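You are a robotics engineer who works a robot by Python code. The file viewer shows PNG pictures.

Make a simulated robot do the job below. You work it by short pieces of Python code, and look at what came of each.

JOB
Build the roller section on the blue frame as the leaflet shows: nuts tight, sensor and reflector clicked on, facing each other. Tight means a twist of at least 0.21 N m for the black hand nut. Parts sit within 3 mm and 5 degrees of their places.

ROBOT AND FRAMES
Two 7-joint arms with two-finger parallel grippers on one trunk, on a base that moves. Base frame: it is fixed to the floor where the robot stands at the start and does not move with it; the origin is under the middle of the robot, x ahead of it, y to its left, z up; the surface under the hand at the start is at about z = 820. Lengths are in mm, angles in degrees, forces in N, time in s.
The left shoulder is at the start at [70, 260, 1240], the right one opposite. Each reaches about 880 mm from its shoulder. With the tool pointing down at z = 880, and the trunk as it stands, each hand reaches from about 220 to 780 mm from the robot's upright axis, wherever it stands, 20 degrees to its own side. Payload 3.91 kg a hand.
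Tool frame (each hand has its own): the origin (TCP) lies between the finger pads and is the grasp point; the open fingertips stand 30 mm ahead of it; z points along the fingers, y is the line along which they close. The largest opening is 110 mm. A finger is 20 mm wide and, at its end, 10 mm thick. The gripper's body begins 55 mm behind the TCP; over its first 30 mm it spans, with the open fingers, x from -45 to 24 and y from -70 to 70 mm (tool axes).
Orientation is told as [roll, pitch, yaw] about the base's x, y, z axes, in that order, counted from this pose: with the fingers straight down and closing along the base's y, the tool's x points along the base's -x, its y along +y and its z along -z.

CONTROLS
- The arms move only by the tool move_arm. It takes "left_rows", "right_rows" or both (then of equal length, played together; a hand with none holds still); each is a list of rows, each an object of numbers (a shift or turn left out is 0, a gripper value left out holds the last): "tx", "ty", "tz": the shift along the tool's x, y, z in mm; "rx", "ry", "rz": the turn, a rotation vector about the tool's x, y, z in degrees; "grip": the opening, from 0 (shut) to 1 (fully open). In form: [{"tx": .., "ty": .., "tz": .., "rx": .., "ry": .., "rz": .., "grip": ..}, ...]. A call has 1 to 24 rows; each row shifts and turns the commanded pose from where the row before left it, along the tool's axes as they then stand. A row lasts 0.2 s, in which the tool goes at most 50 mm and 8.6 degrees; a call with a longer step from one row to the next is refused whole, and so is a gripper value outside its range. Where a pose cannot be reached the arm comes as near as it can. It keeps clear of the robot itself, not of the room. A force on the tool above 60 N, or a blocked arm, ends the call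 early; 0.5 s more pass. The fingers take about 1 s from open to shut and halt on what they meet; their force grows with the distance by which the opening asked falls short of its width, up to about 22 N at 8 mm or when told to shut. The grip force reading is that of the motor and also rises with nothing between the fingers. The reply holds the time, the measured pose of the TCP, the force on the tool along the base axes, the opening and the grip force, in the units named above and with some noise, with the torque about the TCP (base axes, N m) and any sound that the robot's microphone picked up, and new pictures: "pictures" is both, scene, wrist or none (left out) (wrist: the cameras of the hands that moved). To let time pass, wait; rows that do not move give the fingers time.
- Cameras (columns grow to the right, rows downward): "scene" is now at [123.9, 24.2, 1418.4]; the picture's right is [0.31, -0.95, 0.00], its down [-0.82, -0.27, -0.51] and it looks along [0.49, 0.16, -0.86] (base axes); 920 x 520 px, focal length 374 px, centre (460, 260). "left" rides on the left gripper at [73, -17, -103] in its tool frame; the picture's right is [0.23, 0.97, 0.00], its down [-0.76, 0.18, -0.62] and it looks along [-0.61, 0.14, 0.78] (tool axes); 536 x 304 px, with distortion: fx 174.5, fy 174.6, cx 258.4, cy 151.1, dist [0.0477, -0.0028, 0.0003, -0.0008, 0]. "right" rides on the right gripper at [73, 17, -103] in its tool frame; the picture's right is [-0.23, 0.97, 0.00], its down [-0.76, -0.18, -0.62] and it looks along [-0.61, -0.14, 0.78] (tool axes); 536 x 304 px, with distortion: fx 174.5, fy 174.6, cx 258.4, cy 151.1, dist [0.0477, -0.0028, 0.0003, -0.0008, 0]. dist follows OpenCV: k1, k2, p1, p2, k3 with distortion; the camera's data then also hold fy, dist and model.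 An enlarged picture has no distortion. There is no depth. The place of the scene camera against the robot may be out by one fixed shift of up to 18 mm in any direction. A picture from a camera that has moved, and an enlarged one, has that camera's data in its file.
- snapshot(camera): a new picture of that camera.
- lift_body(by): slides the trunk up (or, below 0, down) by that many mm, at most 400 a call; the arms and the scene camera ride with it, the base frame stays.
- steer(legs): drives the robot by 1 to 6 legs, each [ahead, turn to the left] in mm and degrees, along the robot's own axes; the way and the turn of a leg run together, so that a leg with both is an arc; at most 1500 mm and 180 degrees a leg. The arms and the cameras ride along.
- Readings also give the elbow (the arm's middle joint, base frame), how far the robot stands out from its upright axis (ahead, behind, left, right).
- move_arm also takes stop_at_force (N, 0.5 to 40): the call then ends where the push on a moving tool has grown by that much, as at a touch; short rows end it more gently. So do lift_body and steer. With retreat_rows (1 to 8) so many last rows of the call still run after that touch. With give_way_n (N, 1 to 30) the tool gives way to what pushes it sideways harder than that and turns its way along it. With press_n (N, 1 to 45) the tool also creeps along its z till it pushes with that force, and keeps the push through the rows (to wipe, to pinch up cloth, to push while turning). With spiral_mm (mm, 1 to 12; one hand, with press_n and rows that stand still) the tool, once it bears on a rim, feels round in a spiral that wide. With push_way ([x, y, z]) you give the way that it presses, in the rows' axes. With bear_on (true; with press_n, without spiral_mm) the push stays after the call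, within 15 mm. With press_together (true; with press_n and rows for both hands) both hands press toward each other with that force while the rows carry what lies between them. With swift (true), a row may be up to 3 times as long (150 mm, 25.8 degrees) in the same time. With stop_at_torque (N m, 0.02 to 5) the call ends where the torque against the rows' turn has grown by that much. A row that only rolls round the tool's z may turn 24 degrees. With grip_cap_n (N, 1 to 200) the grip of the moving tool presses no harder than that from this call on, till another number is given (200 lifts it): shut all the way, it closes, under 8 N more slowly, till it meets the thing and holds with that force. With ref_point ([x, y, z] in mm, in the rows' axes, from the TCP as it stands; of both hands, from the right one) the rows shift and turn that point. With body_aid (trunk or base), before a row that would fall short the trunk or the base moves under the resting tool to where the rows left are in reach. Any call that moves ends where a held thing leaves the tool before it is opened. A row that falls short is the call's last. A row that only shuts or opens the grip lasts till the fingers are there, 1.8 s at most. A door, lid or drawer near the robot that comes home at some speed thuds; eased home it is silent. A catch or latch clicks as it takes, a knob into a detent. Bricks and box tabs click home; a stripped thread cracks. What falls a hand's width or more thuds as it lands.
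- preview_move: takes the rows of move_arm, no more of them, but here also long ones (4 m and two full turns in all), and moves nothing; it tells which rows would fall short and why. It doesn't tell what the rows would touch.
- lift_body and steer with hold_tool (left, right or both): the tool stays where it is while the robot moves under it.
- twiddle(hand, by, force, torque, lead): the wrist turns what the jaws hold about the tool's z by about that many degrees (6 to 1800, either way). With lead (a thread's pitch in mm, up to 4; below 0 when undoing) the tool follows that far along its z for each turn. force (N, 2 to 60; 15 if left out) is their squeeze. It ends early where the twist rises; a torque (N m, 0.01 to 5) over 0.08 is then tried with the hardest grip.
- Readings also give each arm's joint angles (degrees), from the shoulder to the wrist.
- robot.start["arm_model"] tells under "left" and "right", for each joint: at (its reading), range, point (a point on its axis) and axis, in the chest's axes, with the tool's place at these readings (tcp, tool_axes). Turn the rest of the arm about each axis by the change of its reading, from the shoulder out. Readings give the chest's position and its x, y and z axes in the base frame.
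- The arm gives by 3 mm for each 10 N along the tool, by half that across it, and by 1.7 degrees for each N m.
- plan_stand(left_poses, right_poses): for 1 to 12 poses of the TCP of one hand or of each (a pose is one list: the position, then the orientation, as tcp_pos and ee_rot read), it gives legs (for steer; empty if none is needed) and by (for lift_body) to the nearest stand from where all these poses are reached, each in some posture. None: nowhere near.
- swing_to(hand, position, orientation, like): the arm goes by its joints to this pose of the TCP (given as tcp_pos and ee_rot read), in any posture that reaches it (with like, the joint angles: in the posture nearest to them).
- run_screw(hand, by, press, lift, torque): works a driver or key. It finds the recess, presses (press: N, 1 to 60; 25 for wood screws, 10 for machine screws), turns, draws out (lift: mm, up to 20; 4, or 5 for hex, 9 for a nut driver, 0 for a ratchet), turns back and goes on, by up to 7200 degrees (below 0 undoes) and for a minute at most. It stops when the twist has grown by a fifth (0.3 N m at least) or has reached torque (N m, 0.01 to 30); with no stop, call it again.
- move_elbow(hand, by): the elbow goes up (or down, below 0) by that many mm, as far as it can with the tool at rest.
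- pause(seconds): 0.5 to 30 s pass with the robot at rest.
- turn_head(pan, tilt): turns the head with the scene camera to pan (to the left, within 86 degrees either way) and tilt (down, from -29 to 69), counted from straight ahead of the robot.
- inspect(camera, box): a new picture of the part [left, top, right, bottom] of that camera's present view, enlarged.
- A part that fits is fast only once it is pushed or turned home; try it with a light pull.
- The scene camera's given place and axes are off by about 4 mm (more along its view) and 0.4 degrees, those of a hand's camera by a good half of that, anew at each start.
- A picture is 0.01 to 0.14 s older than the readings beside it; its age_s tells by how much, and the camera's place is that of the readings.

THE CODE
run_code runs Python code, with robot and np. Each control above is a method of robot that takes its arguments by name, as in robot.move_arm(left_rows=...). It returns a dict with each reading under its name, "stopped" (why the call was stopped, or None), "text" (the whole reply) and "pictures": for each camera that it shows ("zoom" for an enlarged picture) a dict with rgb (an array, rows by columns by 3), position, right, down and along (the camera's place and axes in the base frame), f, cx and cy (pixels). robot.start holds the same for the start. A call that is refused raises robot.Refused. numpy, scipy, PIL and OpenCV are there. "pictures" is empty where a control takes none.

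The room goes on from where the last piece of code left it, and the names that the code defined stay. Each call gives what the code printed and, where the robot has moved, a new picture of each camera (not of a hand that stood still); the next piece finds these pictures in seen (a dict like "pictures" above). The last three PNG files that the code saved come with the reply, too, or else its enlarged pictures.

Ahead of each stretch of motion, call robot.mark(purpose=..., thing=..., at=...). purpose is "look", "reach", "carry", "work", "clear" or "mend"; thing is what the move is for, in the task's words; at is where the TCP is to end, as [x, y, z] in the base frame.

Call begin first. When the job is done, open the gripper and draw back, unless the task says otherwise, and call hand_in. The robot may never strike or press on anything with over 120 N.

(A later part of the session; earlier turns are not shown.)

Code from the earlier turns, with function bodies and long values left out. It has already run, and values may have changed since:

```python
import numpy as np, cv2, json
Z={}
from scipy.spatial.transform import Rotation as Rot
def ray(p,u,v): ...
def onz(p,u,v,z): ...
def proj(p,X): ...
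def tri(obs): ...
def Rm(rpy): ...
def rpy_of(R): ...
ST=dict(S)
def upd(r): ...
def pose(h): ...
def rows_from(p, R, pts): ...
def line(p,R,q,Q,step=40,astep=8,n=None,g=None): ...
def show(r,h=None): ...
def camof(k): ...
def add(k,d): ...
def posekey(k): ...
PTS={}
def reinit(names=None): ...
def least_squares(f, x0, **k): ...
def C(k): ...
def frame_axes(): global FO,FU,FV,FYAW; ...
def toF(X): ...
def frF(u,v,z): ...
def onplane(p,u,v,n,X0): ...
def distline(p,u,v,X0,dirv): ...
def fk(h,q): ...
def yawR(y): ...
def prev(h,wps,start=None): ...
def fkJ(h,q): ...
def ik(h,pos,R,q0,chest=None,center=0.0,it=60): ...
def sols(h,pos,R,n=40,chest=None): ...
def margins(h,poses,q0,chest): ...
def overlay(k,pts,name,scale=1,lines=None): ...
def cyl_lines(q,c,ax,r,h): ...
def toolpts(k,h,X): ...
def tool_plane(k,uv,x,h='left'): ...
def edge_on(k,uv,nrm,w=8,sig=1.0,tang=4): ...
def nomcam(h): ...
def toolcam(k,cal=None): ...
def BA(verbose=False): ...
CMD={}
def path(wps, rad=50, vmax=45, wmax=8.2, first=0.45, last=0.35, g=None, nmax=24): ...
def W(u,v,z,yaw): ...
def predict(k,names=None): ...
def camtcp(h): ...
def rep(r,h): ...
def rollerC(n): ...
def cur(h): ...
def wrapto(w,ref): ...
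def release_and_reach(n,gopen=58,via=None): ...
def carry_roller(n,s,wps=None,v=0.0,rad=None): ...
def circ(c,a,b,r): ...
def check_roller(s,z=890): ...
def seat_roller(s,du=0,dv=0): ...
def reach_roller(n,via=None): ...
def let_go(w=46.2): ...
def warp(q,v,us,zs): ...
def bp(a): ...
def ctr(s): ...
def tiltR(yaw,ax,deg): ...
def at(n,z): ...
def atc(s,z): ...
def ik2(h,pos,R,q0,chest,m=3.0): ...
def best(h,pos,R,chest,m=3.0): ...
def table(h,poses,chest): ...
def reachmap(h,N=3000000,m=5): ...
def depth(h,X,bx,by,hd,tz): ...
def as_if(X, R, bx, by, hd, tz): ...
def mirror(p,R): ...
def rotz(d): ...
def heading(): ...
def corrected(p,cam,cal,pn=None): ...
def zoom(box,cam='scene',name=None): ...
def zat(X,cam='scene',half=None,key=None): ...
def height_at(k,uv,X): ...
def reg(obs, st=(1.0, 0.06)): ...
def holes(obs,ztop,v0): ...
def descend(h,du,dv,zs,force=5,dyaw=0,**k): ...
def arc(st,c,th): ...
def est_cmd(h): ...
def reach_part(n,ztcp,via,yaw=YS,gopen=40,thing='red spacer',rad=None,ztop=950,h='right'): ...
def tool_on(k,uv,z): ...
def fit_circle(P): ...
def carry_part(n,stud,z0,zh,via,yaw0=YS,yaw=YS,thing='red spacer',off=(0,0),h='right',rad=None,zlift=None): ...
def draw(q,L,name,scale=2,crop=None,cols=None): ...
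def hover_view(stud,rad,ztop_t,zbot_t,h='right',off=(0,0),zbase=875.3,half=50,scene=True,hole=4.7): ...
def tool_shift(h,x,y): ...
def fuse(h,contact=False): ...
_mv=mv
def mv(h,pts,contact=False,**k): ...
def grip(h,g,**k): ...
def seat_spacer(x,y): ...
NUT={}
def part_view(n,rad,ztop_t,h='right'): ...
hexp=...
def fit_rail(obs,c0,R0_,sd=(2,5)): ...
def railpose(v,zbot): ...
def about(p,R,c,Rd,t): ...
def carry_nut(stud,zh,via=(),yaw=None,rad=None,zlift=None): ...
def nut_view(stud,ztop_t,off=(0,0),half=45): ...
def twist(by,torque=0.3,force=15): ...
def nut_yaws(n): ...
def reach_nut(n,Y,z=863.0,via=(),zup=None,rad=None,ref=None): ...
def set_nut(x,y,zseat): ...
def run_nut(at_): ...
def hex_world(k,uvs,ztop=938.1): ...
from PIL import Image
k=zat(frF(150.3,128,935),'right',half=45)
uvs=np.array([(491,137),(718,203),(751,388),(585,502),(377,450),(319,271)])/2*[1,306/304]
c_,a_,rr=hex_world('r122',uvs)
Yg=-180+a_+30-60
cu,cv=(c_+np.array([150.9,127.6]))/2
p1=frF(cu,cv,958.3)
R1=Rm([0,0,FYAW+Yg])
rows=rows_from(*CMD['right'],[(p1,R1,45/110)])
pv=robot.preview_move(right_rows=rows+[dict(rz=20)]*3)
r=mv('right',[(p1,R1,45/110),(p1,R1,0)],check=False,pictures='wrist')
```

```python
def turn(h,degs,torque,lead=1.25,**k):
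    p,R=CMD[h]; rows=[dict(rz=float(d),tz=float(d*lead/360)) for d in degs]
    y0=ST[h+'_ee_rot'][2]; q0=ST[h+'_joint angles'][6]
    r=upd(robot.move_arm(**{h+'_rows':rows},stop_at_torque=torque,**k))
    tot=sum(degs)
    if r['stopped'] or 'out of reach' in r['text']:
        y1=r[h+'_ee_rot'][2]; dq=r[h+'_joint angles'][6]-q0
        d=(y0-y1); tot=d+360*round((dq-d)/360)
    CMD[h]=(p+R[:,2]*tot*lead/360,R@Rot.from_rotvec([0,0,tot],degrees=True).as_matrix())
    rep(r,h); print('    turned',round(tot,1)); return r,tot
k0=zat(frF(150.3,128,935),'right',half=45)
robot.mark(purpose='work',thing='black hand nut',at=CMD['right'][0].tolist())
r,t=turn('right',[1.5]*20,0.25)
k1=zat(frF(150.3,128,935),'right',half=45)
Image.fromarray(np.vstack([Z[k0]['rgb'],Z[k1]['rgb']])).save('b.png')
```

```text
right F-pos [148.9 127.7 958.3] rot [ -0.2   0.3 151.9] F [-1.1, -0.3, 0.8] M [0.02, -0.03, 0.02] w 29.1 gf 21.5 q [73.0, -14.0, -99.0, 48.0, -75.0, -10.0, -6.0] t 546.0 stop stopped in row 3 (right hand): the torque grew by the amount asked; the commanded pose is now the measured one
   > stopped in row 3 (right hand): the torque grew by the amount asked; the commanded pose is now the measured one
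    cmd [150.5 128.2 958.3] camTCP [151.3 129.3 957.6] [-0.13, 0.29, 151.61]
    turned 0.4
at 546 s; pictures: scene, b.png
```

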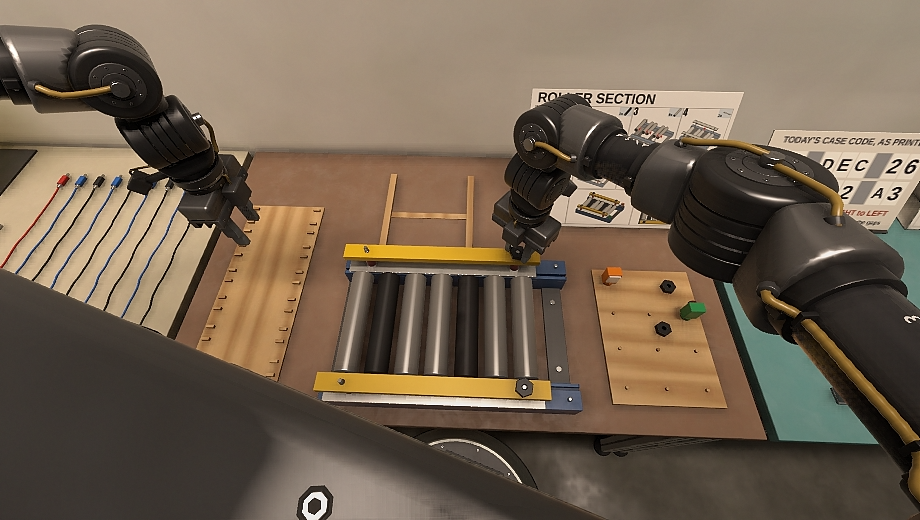

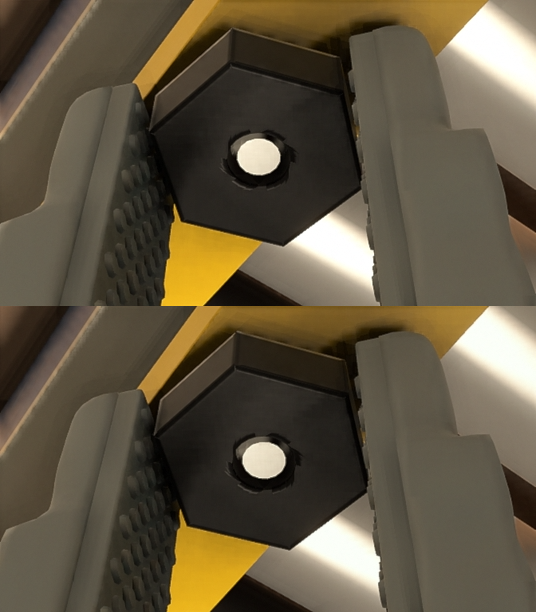

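```python
CMD['right']=None; fuse('right')
def hold_twist(h,target=0.26,step=0.6,nmax=12):
    for i in range(nmax):
        p,R=CMD[h]
        r=mv(h,[(p,R@Rot.from_rotvec([0,0,step],degrees=True).as_matrix(),None)],check=False,contact=True)
        print(i,'yaw',r[h+'_ee_rot'][2],'M',r[h+'_moment'],'F',r[h+'_ft_force'],'w',r[h+'_width'],'t',r['time'],r['stopped'])
        if r[h+'_moment'][2]>=target or r['stopped']: break
    return r
r=hold_twist('right',0.25,0.7,6)
k2=zat(frF(150.3,128,935),'right',half=45)
Image.fromarray(np.vstack([Z[k0]['rgb'],Z[k2]['rgb']])).save('b.png')
```

```text
0 yaw 151.5 M [0.0, 0.08, 0.13] F [-1.7, -1.0, 0.3] w 29.1 t 546.8 None
1 yaw 151.4 M [-0.02, -0.01, 0.36] F [-0.8, -1.0, 0.9] w 29.1 t 547.2 None
at 547 s; pictures: scene, b.png
```

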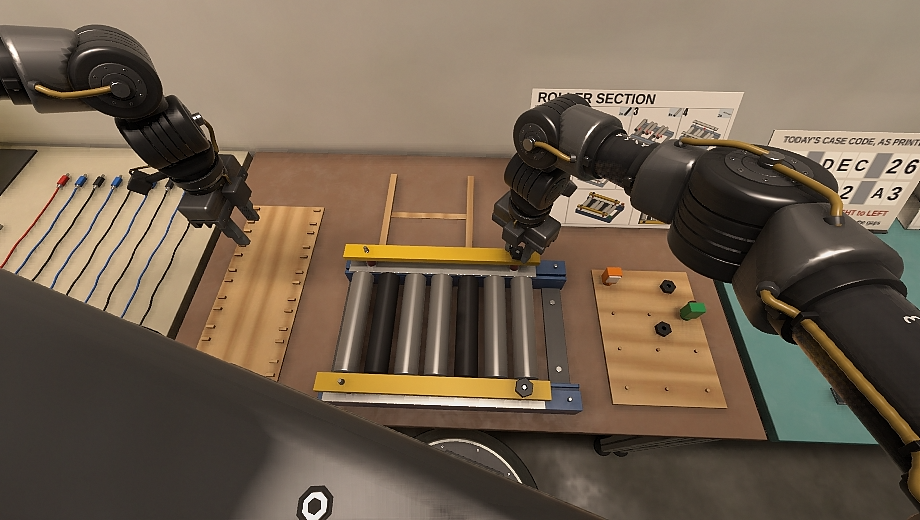

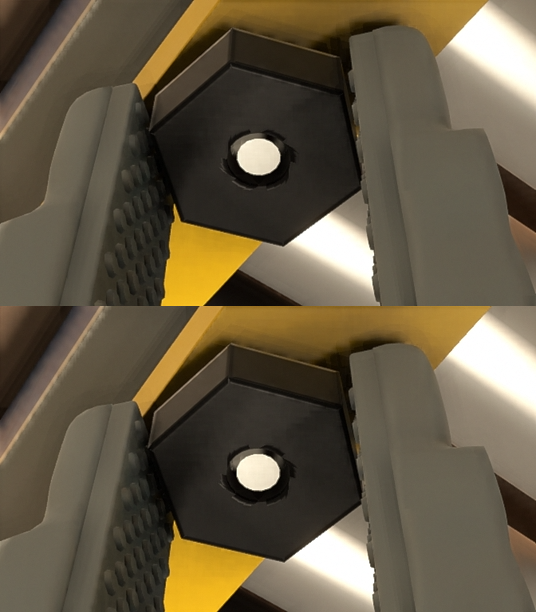

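```python
print(nut_yaws('nutC'))
w0=wrapto(cur('right'),FYAW-180); f0=toF(w0[:3]); f=toF(PTS['nutC']); Y=-116.6
pts=path([w0,W(f0[0],f0[1],f0[2]+36,w0[3]-FYAW),W(f[0],f[1],950,Y),W(f[0],f[1],863,Y)],rad=[18,50],first=0.3,last=0.2)
for p_,R_,_ in pts: print(np.round(toF(p_),1),np.round(rpy_of(R_)[2]-FYAW,1))
pv=robot.preview_move(right_rows=rows_from(*CMD['right'],pts)); print(pv['text'])
```

```text
[(np.float64(-356.6), np.float64(21.6)), (np.float64(-296.6), np.float64(11.1)), (np.float64(-236.6), np.float64(4.2)), (np.float64(-176.6), np.float64(21.6)), (np.float64(-116.6), np.float64(11.1)), (np.float64(-56.6), np.float64(4.2))]
[150.1 128.5 970.9] 138.2
[155.4 126.5 992.4] 140.0
[178.1 118.1 989.9] 147.9
[200.7 109.7 986.6] 155.8
[223.4 101.3 983.3] 163.7
[246.1  92.9 980. ] -188.4
[268.8  84.4 976.7] -180.5
[291.5  76.  973.4] -172.6
[314.2  67.6 970.1] -164.7
[336.8  59.2 966.8] -156.8
[359.5  50.7 963.5] -149.0
[382.2  42.3 960.2] -141.1
[404.9  33.9 956.9] -133.2
[427.6  25.5 953.6] -125.3
[448.7  17.6 932.8] -117.9
[452.5  16.2 889.9] -116.6
[452.5  16.2 871.7] -116.6
[452.5  16.2 863. ] -116.6
every row is in reach
at 547 s; pictures: scene
```

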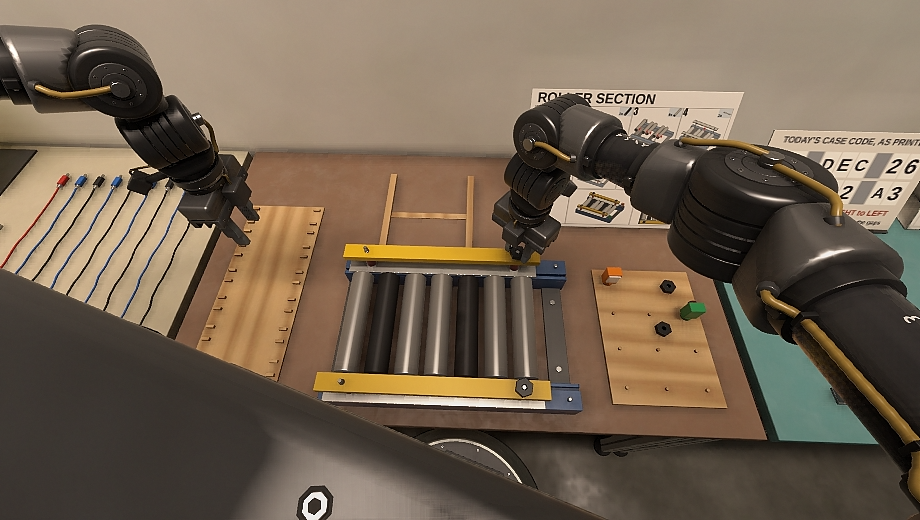

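```python
robot.mark(purpose='clear',thing='black hand nut',at=frF(f0[0],f0[1],990).tolist())
r=grip('right',41/110); print(r['right_width'],r['right_moment'])
robot.mark(purpose='reach',thing='black hand nut',at=pts[-1][0].tolist())
r=mv('right',pts,check=False,pictures='both'); rep(r,'right')
k=zat(PTS['nutC'],'right',half=50); draw(toolcam(k),[hexp((0,0),15.5,0,CMD['right'][0][2]-842.3)],'o1.png',2)
```

```text
40.8 [0.0, -0.02, -0.02]
right F-pos [452.3  16.4 863.3] rot [   0.     0.  -104.3] F [0.3, -0.8, -0.6] M [0.0, 0.01, -0.01] w 40.8 gf 0.0 q [75.0, 26.0, -124.0, 77.0, -48.0, -5.0, -118.0] t 552.0 stop None
    cmd [452.4  16.5 863.1] camTCP [452.6  17.1 863.2] [0.06, -0.0, -104.33]
at 552 s; pictures: scene, right, o1.png
```

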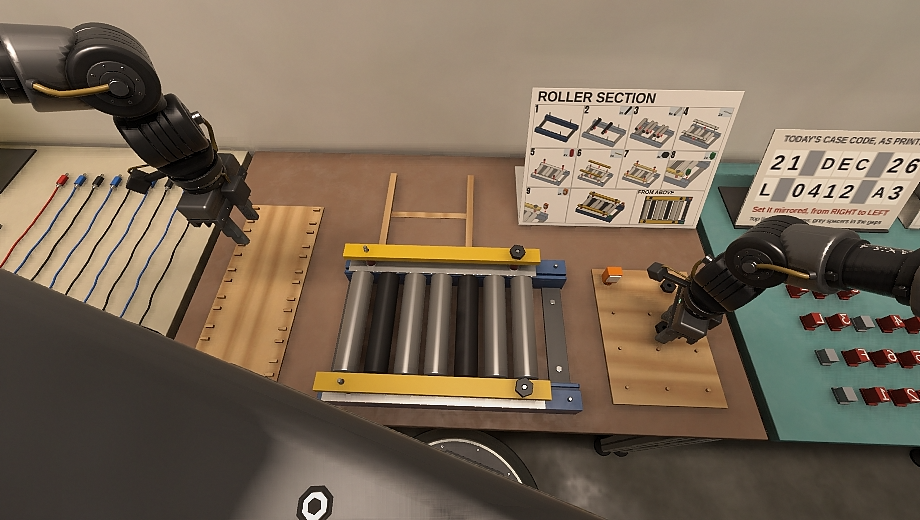

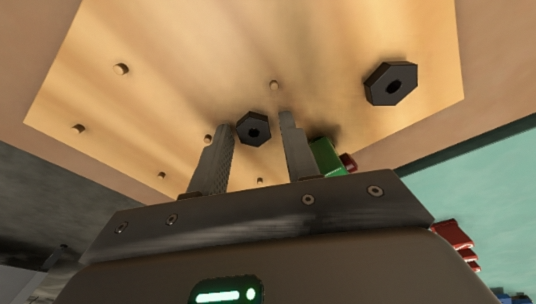

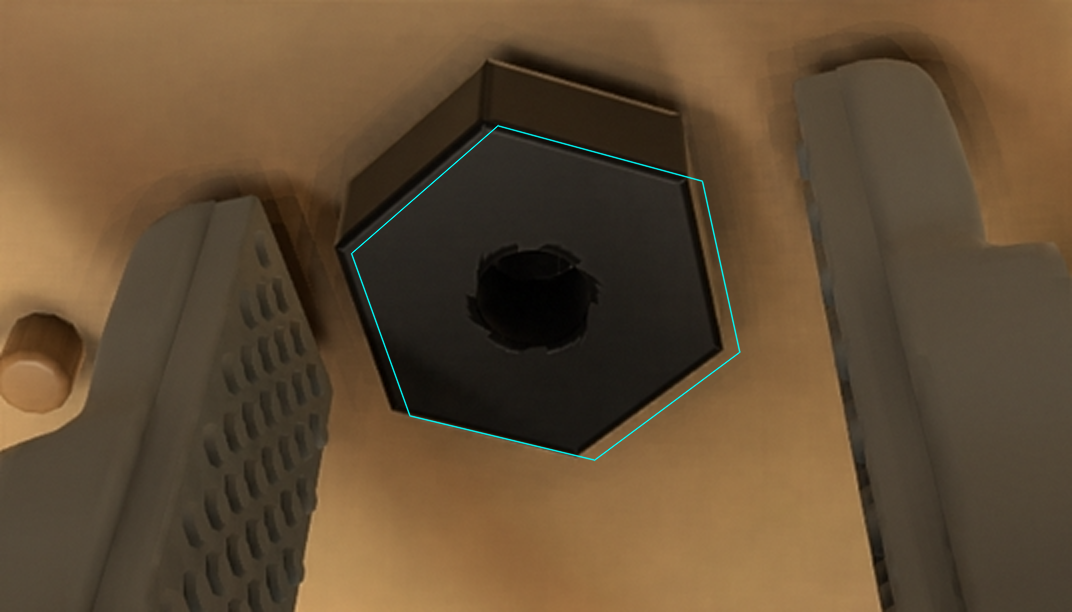

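```python
T={'st_fl':[(-150,128,z) for z in(958,1026)],'st_nl':[(-150,-128,z) for z in(958,1026)],'nutD':[(485,112,z) for z in(863,980)],'sens':[(510.5,50,z) for z in(865,960)],'refl':[(360.5,125,z) for z in(865,960)],'pn':[(238,-133.5,z) for z in(905,960)],'pf':[(238,133,z) for z in(905,960)]}
for st in [(-113,-38,46),(-100,-30,44),(-90,-25,42),(-70,-18,40),(-130,-45,48)]:
    print(st,{k:np.round(depth('right',np.array([frF(*x) for x in v]),*st,1401)).tolist() for k,v in T.items()})
```

```text
(-113, -38, 46) {'st_fl': [35.0, 52.0], 'st_nl': [145.0, 146.0], 'nutD': [93.0, 68.0], 'sens': [107.0, 36.0], 'refl': [122.0, 129.0], 'pn': [48.0, 6.0], 'pf': [149.0, 168.0]}
(-100, -30, 44) {'st_fl': [35.0, 55.0], 'st_nl': [130.0, 131.0], 'nutD': [99.0, 71.0], 'sens': [111.0, 39.0], 'refl': [128.0, 132.0], 'pn': [43.0, 2.0], 'pf': [154.0, 176.0]}
(-90, -25, 42) {'st_fl': [39.0, 56.0], 'st_nl': [112.0, 113.0], 'nutD': [104.0, 79.0], 'sens': [118.0, 43.0], 'refl': [131.0, 137.0], 'pn': [39.0, -15.0], 'pf': [156.0, 179.0]}
(-70, -18, 40) {'st_fl': [42.0, 62.0], 'st_nl': [86.0, 87.0], 'nutD': [115.0, 81.0], 'sens': [121.0, 44.0], 'refl': [143.0, 139.0], 'pn': [34.0, -25.0], 'pf': [168.0, 174.0]}
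(-130, -45, 48) {'st_fl': [28.0, 45.0], 'st_nl': [159.0, 154.0], 'nutD': [83.0, 67.0], 'sens': [105.0, 31.0], 'refl': [113.0, 129.0], 'pn': [52.0, 8.0], 'pf': [140.0, 159.0]}
at 552 s; pictures: none, as the robot has not moved
```

```python
robot.mark(purpose='reach',thing='black hand nut',at=CMD['right'][0].tolist())
r=grip('right',0); print('grip',r['right_width'],r['right_ft_force'],r['right_moment'])
w0=wrapto(cur('right'),FYAW-180); f0=toF(w0[:3])
pts=path([w0,W(f0[0],f0[1],1026,w0[3]-FYAW)],first=0.25,last=0.4)
robot.mark(purpose='carry',thing='black hand nut',at=frF(-150.1,128.4,1018).tolist())
r=mv('right',pts); rep(r,'right')
assert 25<r['right_width']<30
r=upd(robot.steer(legs=[[-127,52.3]])); print(r['text'])
for h in('left','right'): CMD[h]=None; fuse(h)
rep(r,'right')
```

```text
grip 28.4 [0.4, 0.2, -0.3] [0.0, 0.01, -0.04]
right F-pos [ 452.6   15.7 1027.2] rot [   0.     0.  -104.3] F [0.2, -0.1, -1.3] M [-0.02, -0.02, 0.02] w 28.4 gf 22.2 q [93.0, 33.0, -118.0, 98.0, -63.0, -2.0, -107.0] t 554.5 stop None
    cmd [ 452.5   16.4 1026.2] camTCP [ 452.5   16.5 1026.2] [0.09, 0.0, -104.34]
time: 557.9
left_tcp_pos: [-236.5, 575.4, 1039.5]
left_ee_rot: [0.1, -0.1, -25.9]
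left_ft_force: [-0.1, 0.1, 0.3]
left_moment: [0.02, 0.03, -0.01]
left_width: 41.3
left_finger_force: 0.0
left_joint angles: [98.4, 78.4, -121.5, 114.1, -67.8, -7.6, 51.7]
left_elbow: [-445.9, 519.7, 1395.7]
right_tcp_pos: [437.3, 148.6, 1025.2]
right_ee_rot: [0.1, 0.0, -52.0]
right_ft_force: [1.2, 0.0, -0.4]
right_moment: [0.0, 0.0, 0.01]
right_width: 28.4
right_finger_force: 22.3
right_joint angles: [92.6, 33.2, -118.3, 98.4, -63.0, -1.7, -107.5]
right_elbow: [486.6, -54.6, 1398.1]
trunk travel left (down, up): [-909.0, 31.0]
robot x, y, heading: [-109.5, -36.2, 46.2]
stands out: [575.0, 284.0, 699.0, 525.0]
chest position: [-113.7, -37.1, 1398.4]
chest axes: [[0.6924, 0.7215, -0.0004], [-0.7215, 0.6924, 0.0001], [0.0003, 0.0003, 1.0]]
head pan, tilt: [19.9, 60.0]
right F-pos [ -13.2   68.5 1025.2] rot [  0.1   0.  -52. ] F [1.2, 0.0, -0.4] M [0.0, 0.0, 0.01] w 28.4 gf 22.3 q [93.0, 33.0, -118.0, 98.0, -63.0, -2.0, -108.0] t 557.9 stop None
    cmd [ -12.8   68.4 1025.1] camTCP [ -12.4   68.3 1025.1] [0.06, -0.07, -52.15]
at 558 s; pictures: scene, right, left
```

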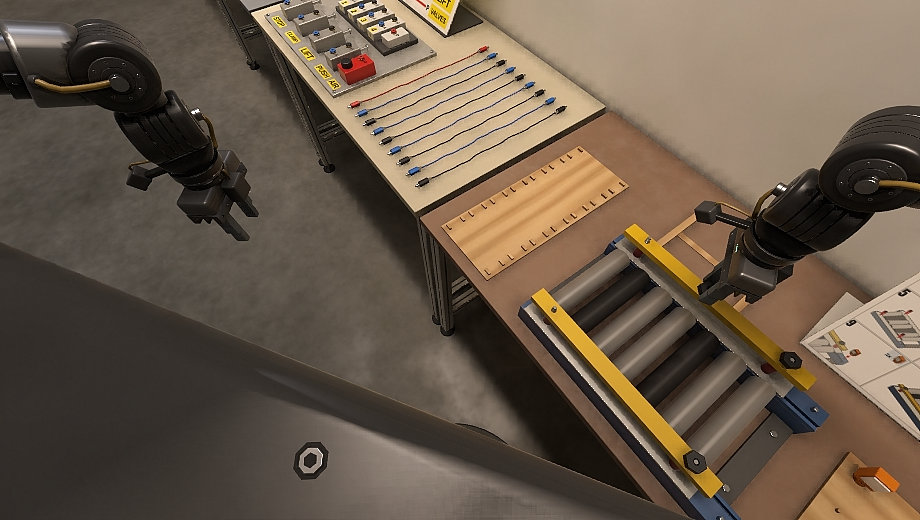

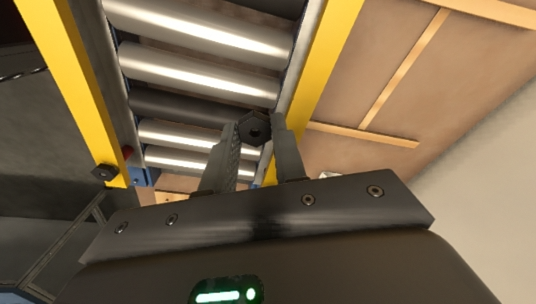

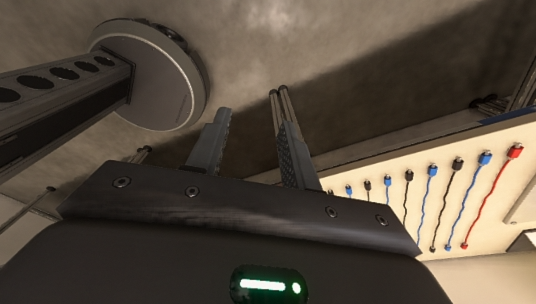

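```python
s=toF(PTS['st_fl']); w0=wrapto(cur('right'),FYAW-60); Y=-22
pts=path([w0,W(s[0],s[1],1018,Y)],first=0.3,last=0.2)
rows=rows_from(*CMD['right'],pts)
print(robot.preview_move(right_rows=rows+[dict(tz=55),dict(rz=150),dict(rz=150)])['text'])
robot.mark(purpose='carry',thing='black hand nut',at=pts[-1][0].tolist())
r=upd(robot.turn_head(pan=-24,tilt=60))
r=mv('right',pts,pictures='both'); rep(r,'right')
k=nut_view('st_fl',20.4)
```

```text
every row is in reach
right F-pos [-151.2  128.8 1019.5] rot [ 0.1  0.2 -9.7] F [-0.2, 0.3, 0.3] M [0.0, -0.02, 0.0] w 28.4 gf 22.3 q [91.0, 9.0, -128.0, 58.0, -57.0, 20.0, -159.0] t 561.7 stop None
    cmd [-150.3  128.6 1018.9] camTCP [-150.   128.7 1019.9] [0.11, 0.2, -9.86]
stud in tool (by command) [ 0.1 -0.3 81.6]
px(2x) per mm x,y: stud tip [[-2.6, -10.1], [10.6, -2.4]] nut top [[-3.5, -12.0], [14.1, -2.8]]
at 562 s; pictures: scene, right, o1.png
```

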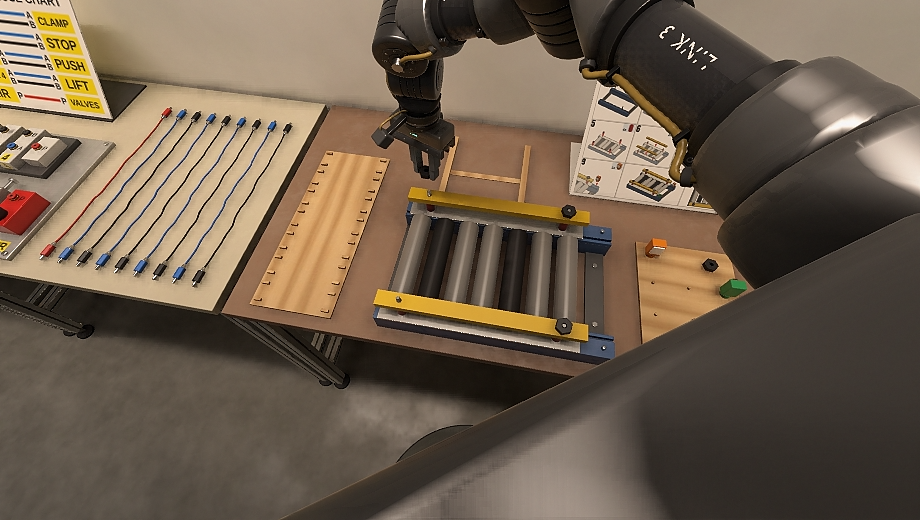

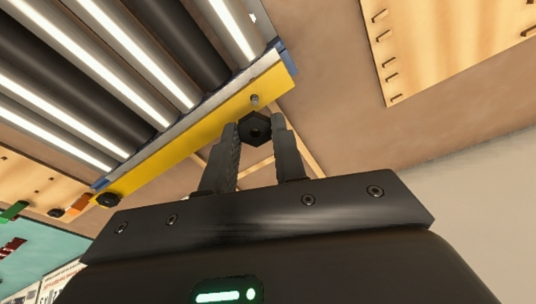

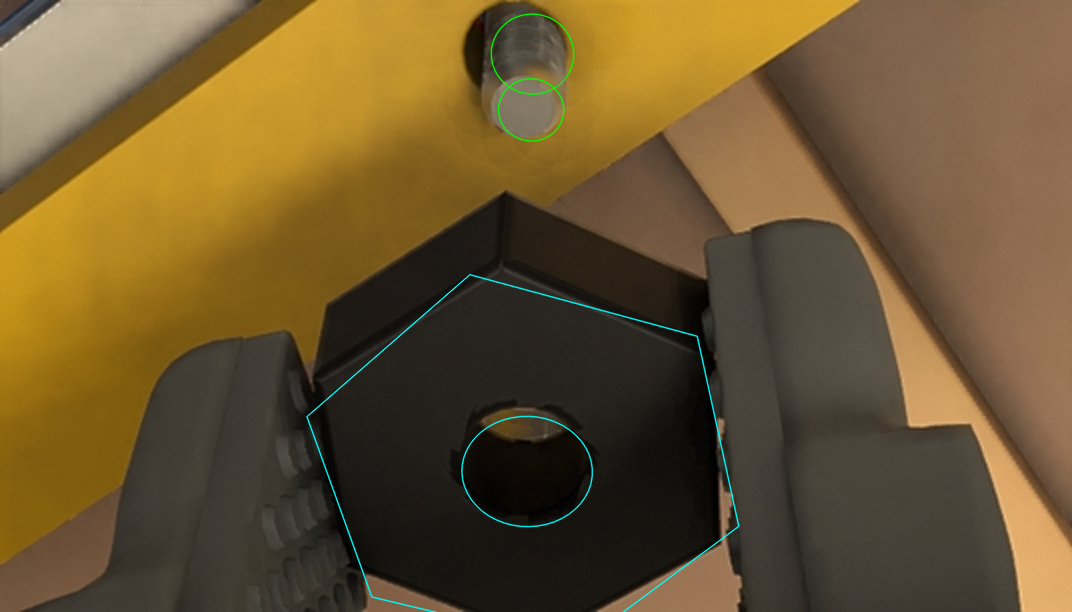

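```python
sc=np.array([0.5,0.5*Z[k]['rgb'].shape[0]/306]); print(k,Z[k]['rgb'].shape)
V=np.array([tool_on(k,np.array(uv)*0.5,20.4) for uv in[(314,383),(503,263),(707,346),(721,546),(364,570)]])
from scipy.optimize import least_squares
def fithex(V,idx):
    f=lambda x:np.concatenate([V[i,:2]-x[:2]-x[3]*np.array([np.cos(np.radians(x[2]+60*j)),np.sin(np.radians(x[2]+60*j))]) for i,j in enumerate(idx)])
    s=least_squares(f,[0,0,0,15.4]); return s.x,np.abs(s.fun).max()
print(V); print(fithex(V,[-1,0,1,2,-2]))
print('stud',tool_on(k,np.array((527,108))*0.5,81.6))
k2=zat(CMD['right'][0]+[0,0,-27],'right',half=45); draw(toolcam(k2),[hexp(fithex(V,[-1,0,1,2,-2])[0][:2],15.4,fithex(V,[-1,0,1,2,-2])[0][2],z_) for z_ in(20.4,34.4)],'o1.png',2)
```

```text
r127 (306, 536, 3)
[[ 10.1 -12.2  20.4]
 [ 15.8   2.3  20.4]
 [  6.8  13.9  20.4]
 [ -9.2  11.9  20.4]
 [ -5.4 -13.3  20.4]]
(array([ 0.6,  0.2,  7.4, 15.2]), np.float64(0.5977282095243748))
stud [ 0.3 -0.6 81.6]
at 562 s; pictures: o1.png
```

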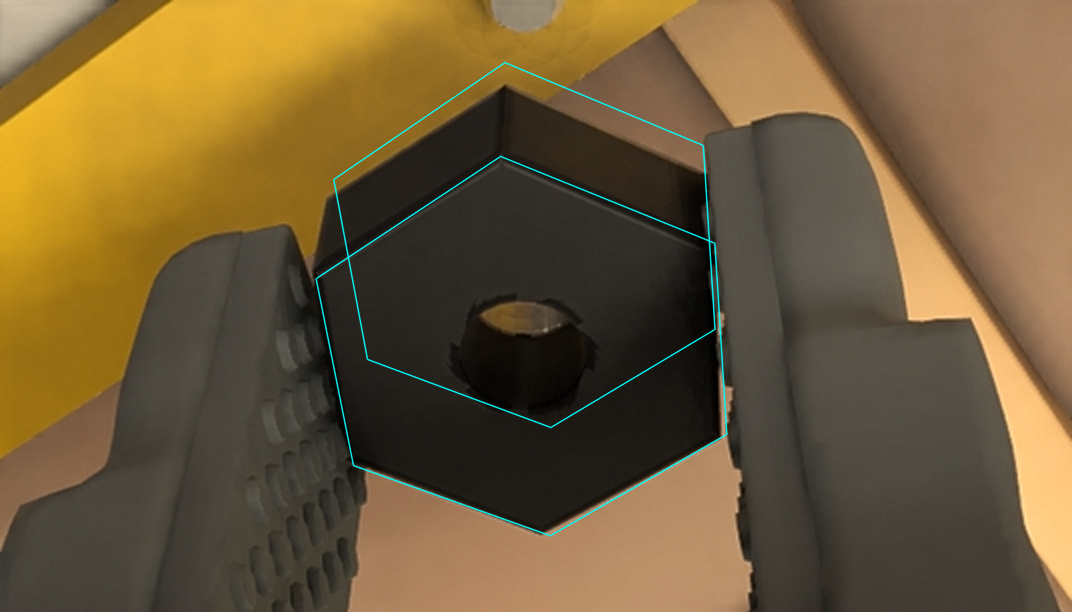

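```python
r=set_nut(-0.2,-0.65,963.7)
k=zat(PTS['st_fl'],'right',half=45); Image.fromarray(Z[k]['rgb']).resize((1072,612)).save('b.png')
```

```text
right F-pos [-149.6  128.6  962.2] rot [ 0.1  0.  -9.8] F [-0.1, -0.9, 0.2] M [-0.03, -0.03, 0.03] w 28.4 gf 22.2 q [85.0, 6.0, -131.0, 50.0, -53.0, 21.0, -161.0] t 564.9 stop stopped in row 8 (right hand): the force on the tool changed by as much as was asked; the commanded pose now lies on the row's line, as far along as the tool got
   > stopped in row 8 (right hand): the force on the tool changed by as much as was asked; the commanded pose now lies on the row's line, as far along as the tool got
    cmd [-149.5  128.8  962.7] camTCP [-149.2  129.3  963.7] [0.15, 0.13, -9.88]
at 565 s; pictures: scene, right, b.png
```

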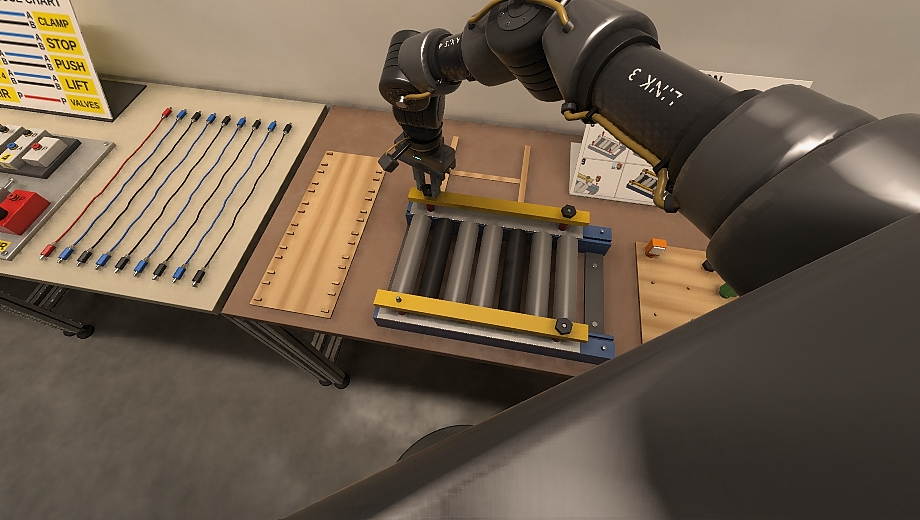

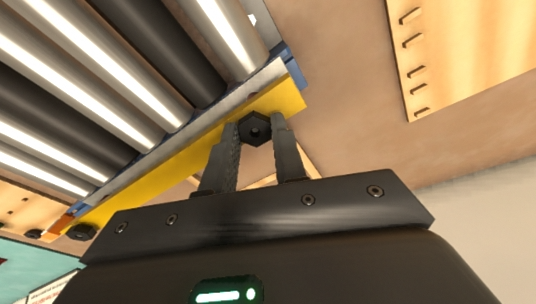

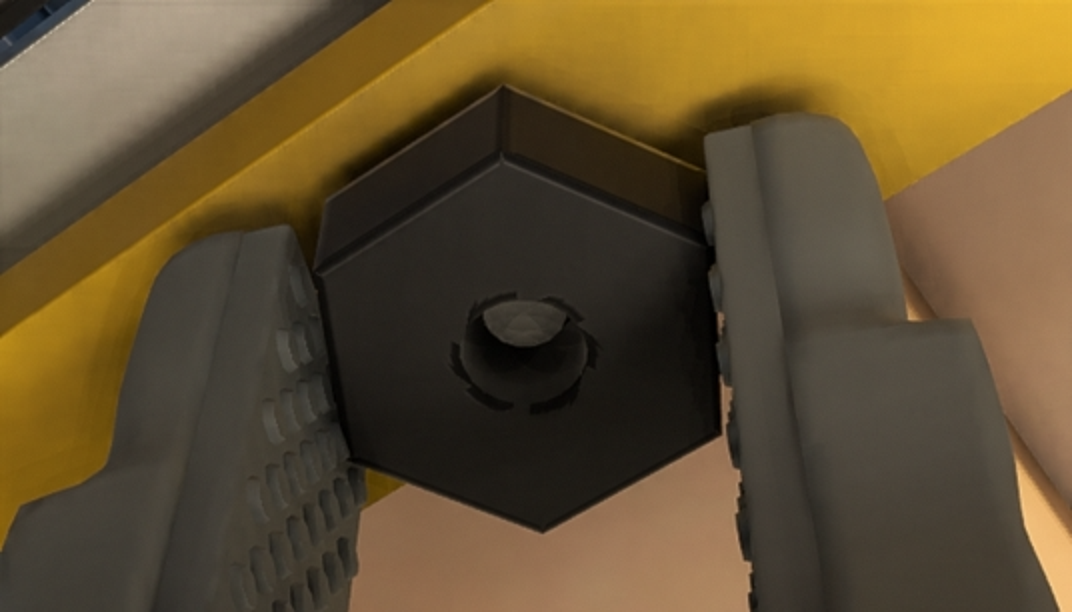

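```python
def stroke(h,degs,torque=0.12,c=(0,0),lead=1.25,extra=0.0,g=None,**k):
    # roll about the nut's own axis (c in tool xy), following the thread
    p,R=CMD[h]; C0=p+R@np.array([c[0],c[1],0.]); cum=np.cumsum(degs); tot=cum[-1]
    def at(a):
        Q=R@Rot.from_rotvec([0,0,a],degrees=True).as_matrix()
        return (C0-Q@np.array([c[0],c[1],0.])+R[:,2]*(a*lead/360+extra*min(1,abs(a)/60)),Q,g)
    rows=rows_from(p,R,[at(a) for a in cum])
    y0=ST[h+'_ee_rot'][2]; q0=ST[h+'_joint angles'][6]
    if torque: k['stop_at_torque']=torque
    r=upd(robot.move_arm(**{h+'_rows':rows},**k))
    if r['stopped'] or 'out of reach' in r['text']:
        d=y0-r[h+'_ee_rot'][2]; dq=r[h+'_joint angles'][6]-q0; tot=d+360*round((dq-d)/360)
        CMD[h]=None; fuse(h)
    else: CMD[h]=at(tot)[:2]
    rep(r,h); print('    turned',round(tot,1)); return r,tot
def ramp(total,mx=23.5):
    n=int(np.ceil(abs(total)/mx+1)); w=np.ones(n); w[0]=w[-1]=0.5; return (w/w.sum()*total).tolist()
robot.mark(purpose='work',thing='black hand nut',at=(CMD['right'][0]-[0,0,4.5]).tolist())
r,t=stroke('right',ramp(300),c=(0.5,0.1),extra=0.2); TOT=t
k=zat(PTS['st_fl'],'right',half=45); Image.fromarray(Z[k]['rgb']).resize((1072,612)).save('b.png')
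```

```text
right F-pos [-150.4  128.   963. ] rot [-0.1 -0.1 50.1] F [0.4, 2.9, -0.3] M [0.05, 0.02, 0.02] w 28.4 gf 22.0 q [67.0, 6.0, -57.0, 27.0, -80.0, -36.0, 97.0] t 568.0 stop None
    cmd [-150.   128.8  961.5] camTCP [-150.   130.3  962.3] [-0.16, -0.06, 49.92]
    turned 300.0
at 568 s; pictures: scene, right, b.png
```

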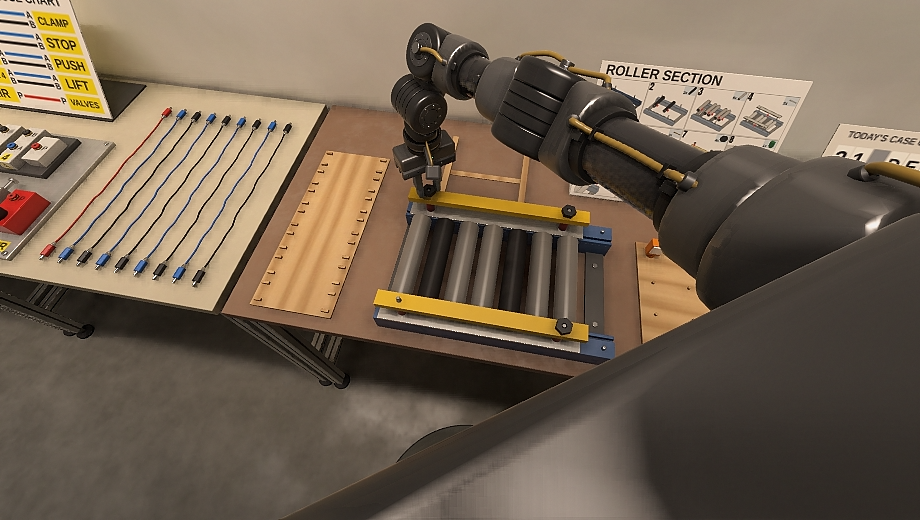

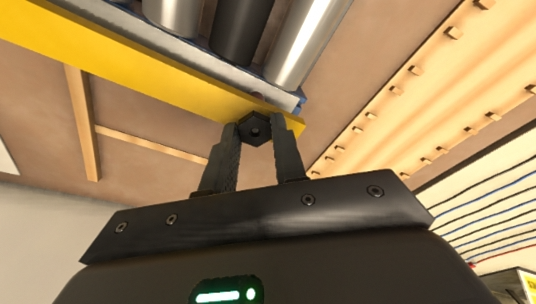

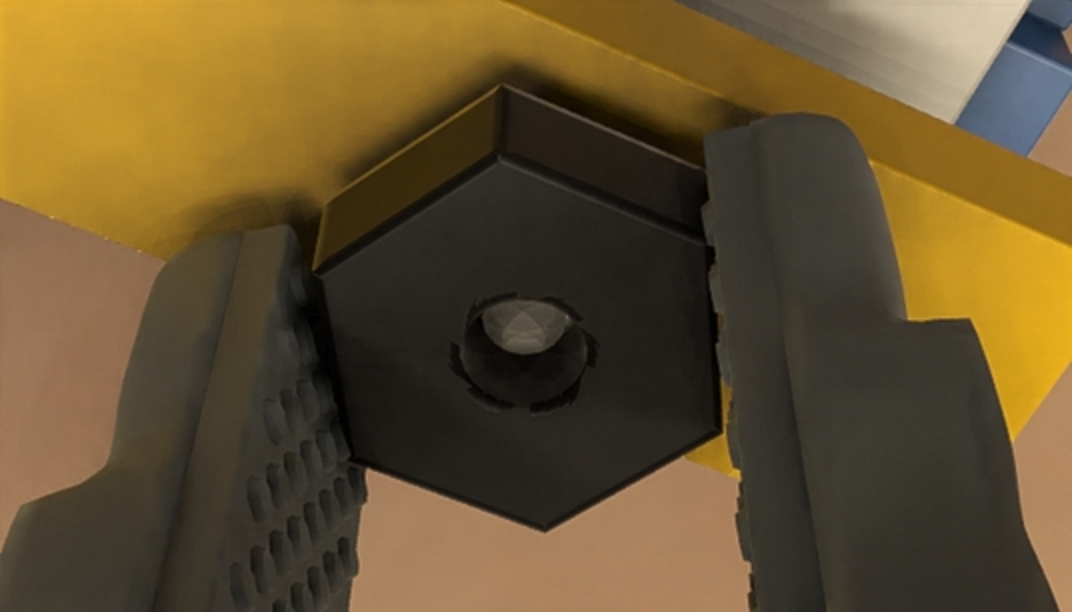

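```python
for d in(300,240):
    rows=[dict(rz=a) for a in ramp(-d)]
    print(d,robot.preview_move(right_rows=rows+[dict(rz=d/2),dict(rz=d/2)])['text'])
print(ST['right_joint angles'],ST['right_elbow'],ST["right joints allow a turn about the tool's z of"],ST['chest position'])
```

```text
300 every row is in reach
240 every row is in reach
[66.9, 6.2, -56.9, 27.1, -80.2, -36.4, 96.9] [379.5, 78.7, 1266.1] [250.0, -320.0] [-113.7, -36.4, 1398.0]
at 568 s; pictures: scene
```

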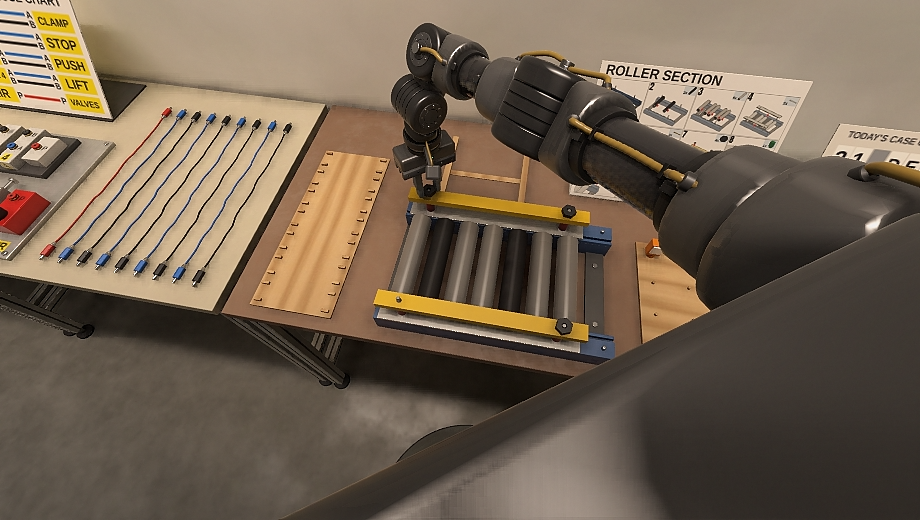

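```python
def regrip(h,back,shift=(0,0,0)):
    p,R=CMD[h]; cum=np.cumsum(ramp(-back)); sh=np.array(shift,float)
    pts=[(p,R,39/110)]+[(p+sh*(a/cum[-1]),R@Rot.from_rotvec([0,0,a],degrees=True).as_matrix(),None) for a in cum]
    pts.append((pts[-1][0],pts[-1][1],0))
    r=_mv(h,pts,check=False); print('regrip',r[h+'_ft_force'],r[h+'_moment'],r[h+'_width'],np.round(r[h+'_joint angles']).tolist(),r['time'],r['stopped'],'OUT' if 'out of reach' in r['text'] else ''); return r
sh=CMD['right'][1]@np.array([0.5,0.1,0])+np.array([0,0.25,0])
r=regrip('right',292.6,sh)
assert not r['stopped'] and CMD['right'] and np.linalg.norm(r['right_ft_force'])<8
r,t=stroke('right',ramp(300)); TOT+=t; print(TOT)
k=zat(PTS['st_fl'],'right',half=45); Image.fromarray(Z[k]['rgb']).resize((1072,612)).save('b.png')
```

```text
regrip [-0.2, -0.9, 0.2] [-0.07, 0.05, 0.03] 30.0 [84.0, 6.0, -129.0, 49.0, -55.0, 20.0, -155.0] 572.4 None 
right F-pos [-150.9  129.2  961.6] rot [ 0.1  0.2 42.6] F [-0.2, -0.6, 2.6] M [0.0, 0.01, 0.03] w 30.0 gf 22.2 q [67.0, 6.0, -55.0, 25.0, -80.0, -38.0, 102.0] t 575.6 stop None
    cmd [-150.   128.4  960.4] camTCP [-149.6  128.9  960.8] [-0.04, 0.26, 42.43]
    turned 300.0
600.0
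at 576 s; pictures: scene, right, b.png
```

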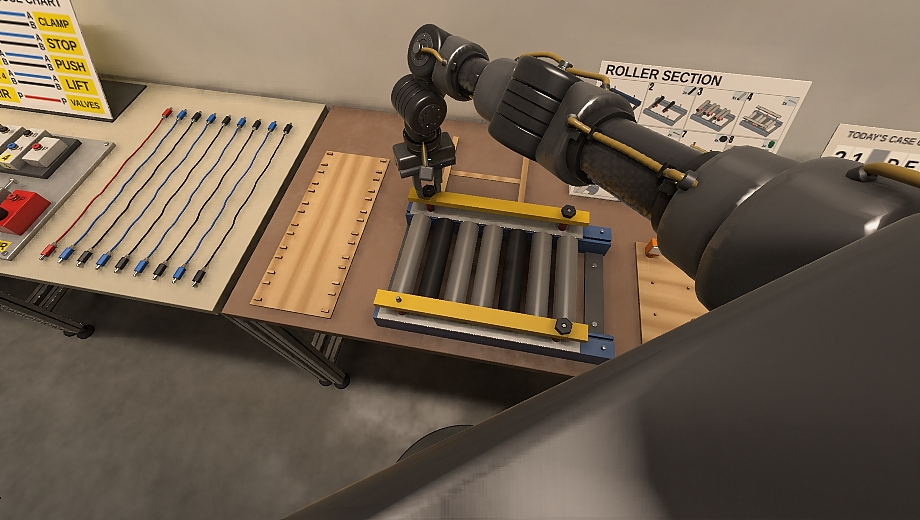

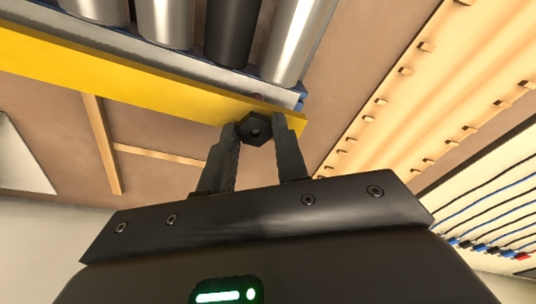

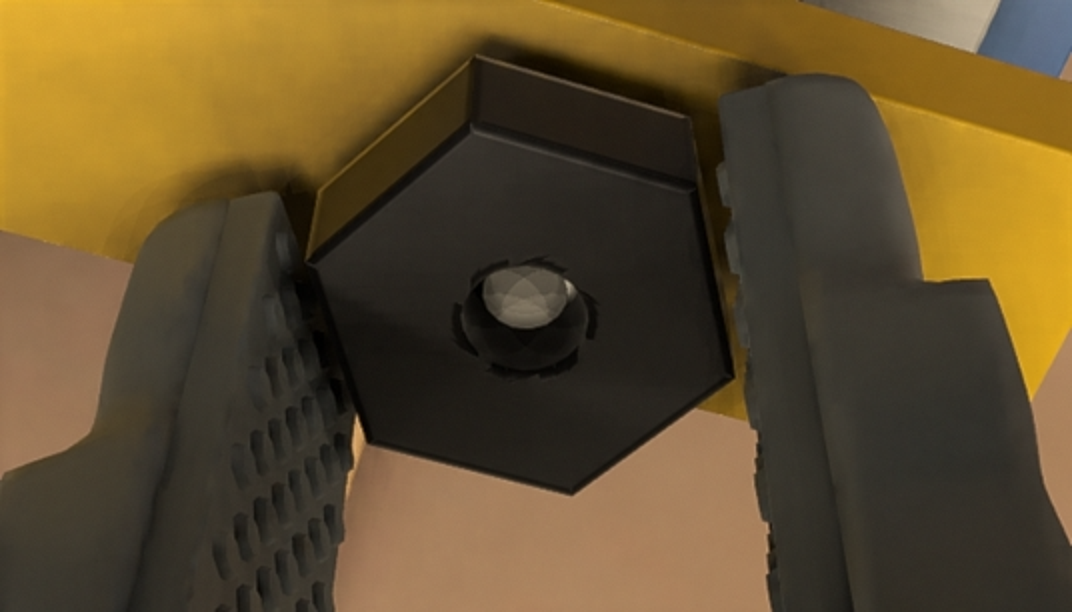

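```python
for back in(292.5,300):
    if back==300: back=315
    r=regrip('right',back,(0,0,0.3))
    assert not r['stopped'] and CMD['right'] and np.linalg.norm(r['right_ft_force'])<8
    r,t=stroke('right',ramp(315 if back<300 else 300)); TOT+=t; print(TOT)
    if r['stopped'] or 'out of reach' in r['text']: break
k=zat(PTS['st_fl'],'right',half=45); Image.fromarray(Z[k]['rgb']).resize((1072,612)).save('b.png')
```

```text
regrip [0.5, -0.1, 0.5] [-0.01, 0.0, 0.02] 28.2 [82.0, 6.0, -124.0, 47.0, -58.0, 17.0, -151.0] 580.0 None 
right F-pos [-150.  128.  959.] rot [-0.1  0.1 20.1] F [-0.6, 0.3, 0.3] M [0.0, -0.04, 0.05] w 28.2 gf 22.5 q [65.0, 6.0, -49.0, 25.0, -79.0, -44.0, 122.0] t 583.4 stop None
    cmd [-150.   128.4  959.7] camTCP [-149.8  129.1  960.1] [-0.16, 0.16, 19.92]
    turned 315.0
915.0
regrip [0.1, -0.4, 1.3] [0.04, -0.02, 0.05] 28.2 [83.0, 6.0, -126.0, 48.0, -57.0, 18.0, -150.0] 588.0 None 
right F-pos [-150.3  128.2  959.1] rot [ 0.   0.2 35.1] F [1.0, -0.3, 0.0] M [0.03, -0.01, 0.03] w 28.2 gf 22.4 q [66.0, 6.0, -53.0, 25.0, -79.0, -40.0, 108.0] t 591.2 stop None
    cmd [-150.   128.4  958.9] camTCP [-148.5  128.1  958.5] [0.06, 0.18, 34.97]
    turned 300.0
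1215.0
at 591 s; pictures: scene, right, b.png
```

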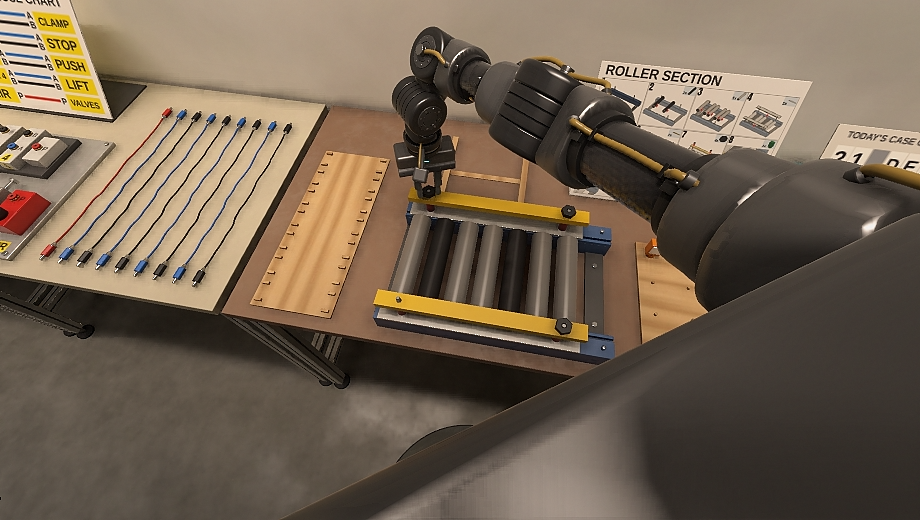

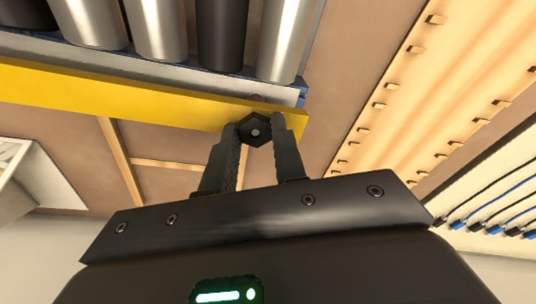

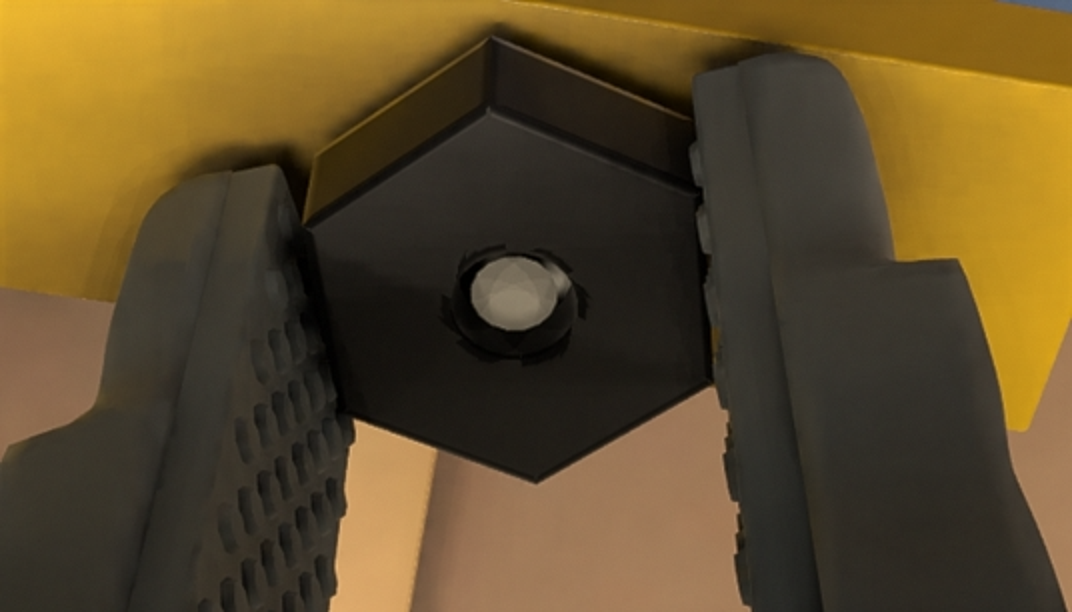

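```python
r=regrip('right',315,(0,0,0.3))
assert not r['stopped'] and CMD['right'] and np.linalg.norm(r['right_ft_force'])<8
r,t=stroke('right',[10,20,20,20,20,15,15,15]+[12]*15+[8],torque=0.1); TOT+=t; print(TOT)
k=zat(PTS['st_fl'],'right',half=45); Image.fromarray(Z[k]['rgb']).resize((1072,612)).save('b.png')
```

```text
regrip [0.7, 0.0, -0.2] [0.01, 0.06, 0.03] 28.2 [83.0, 6.0, -128.0, 48.0, -55.0, 19.0, -163.0] 595.8 None 
right F-pos [-150.7  127.3  957.3] rot [  0.1   0.1 121.9] F [-0.4, -0.8, 0.7] M [0.01, -0.06, -0.05] w 28.2 gf 21.7 q [69.0, 6.0, -70.0, 26.0, -78.0, -25.0, 29.0] t 599.7 stop stopped in row 18 (right hand): the torque grew by the amount asked; the commanded pose is now the measured one
   > stopped in row 18 (right hand): the torque grew by the amount asked; the commanded pose is now the measured one
    cmd [-150.2  127.5  958. ] camTCP [-149.7  127.6  958.7] [0.05, 0.09, 121.81]
    turned 228.1
1443.1
at 600 s; pictures: scene, right, b.png
```

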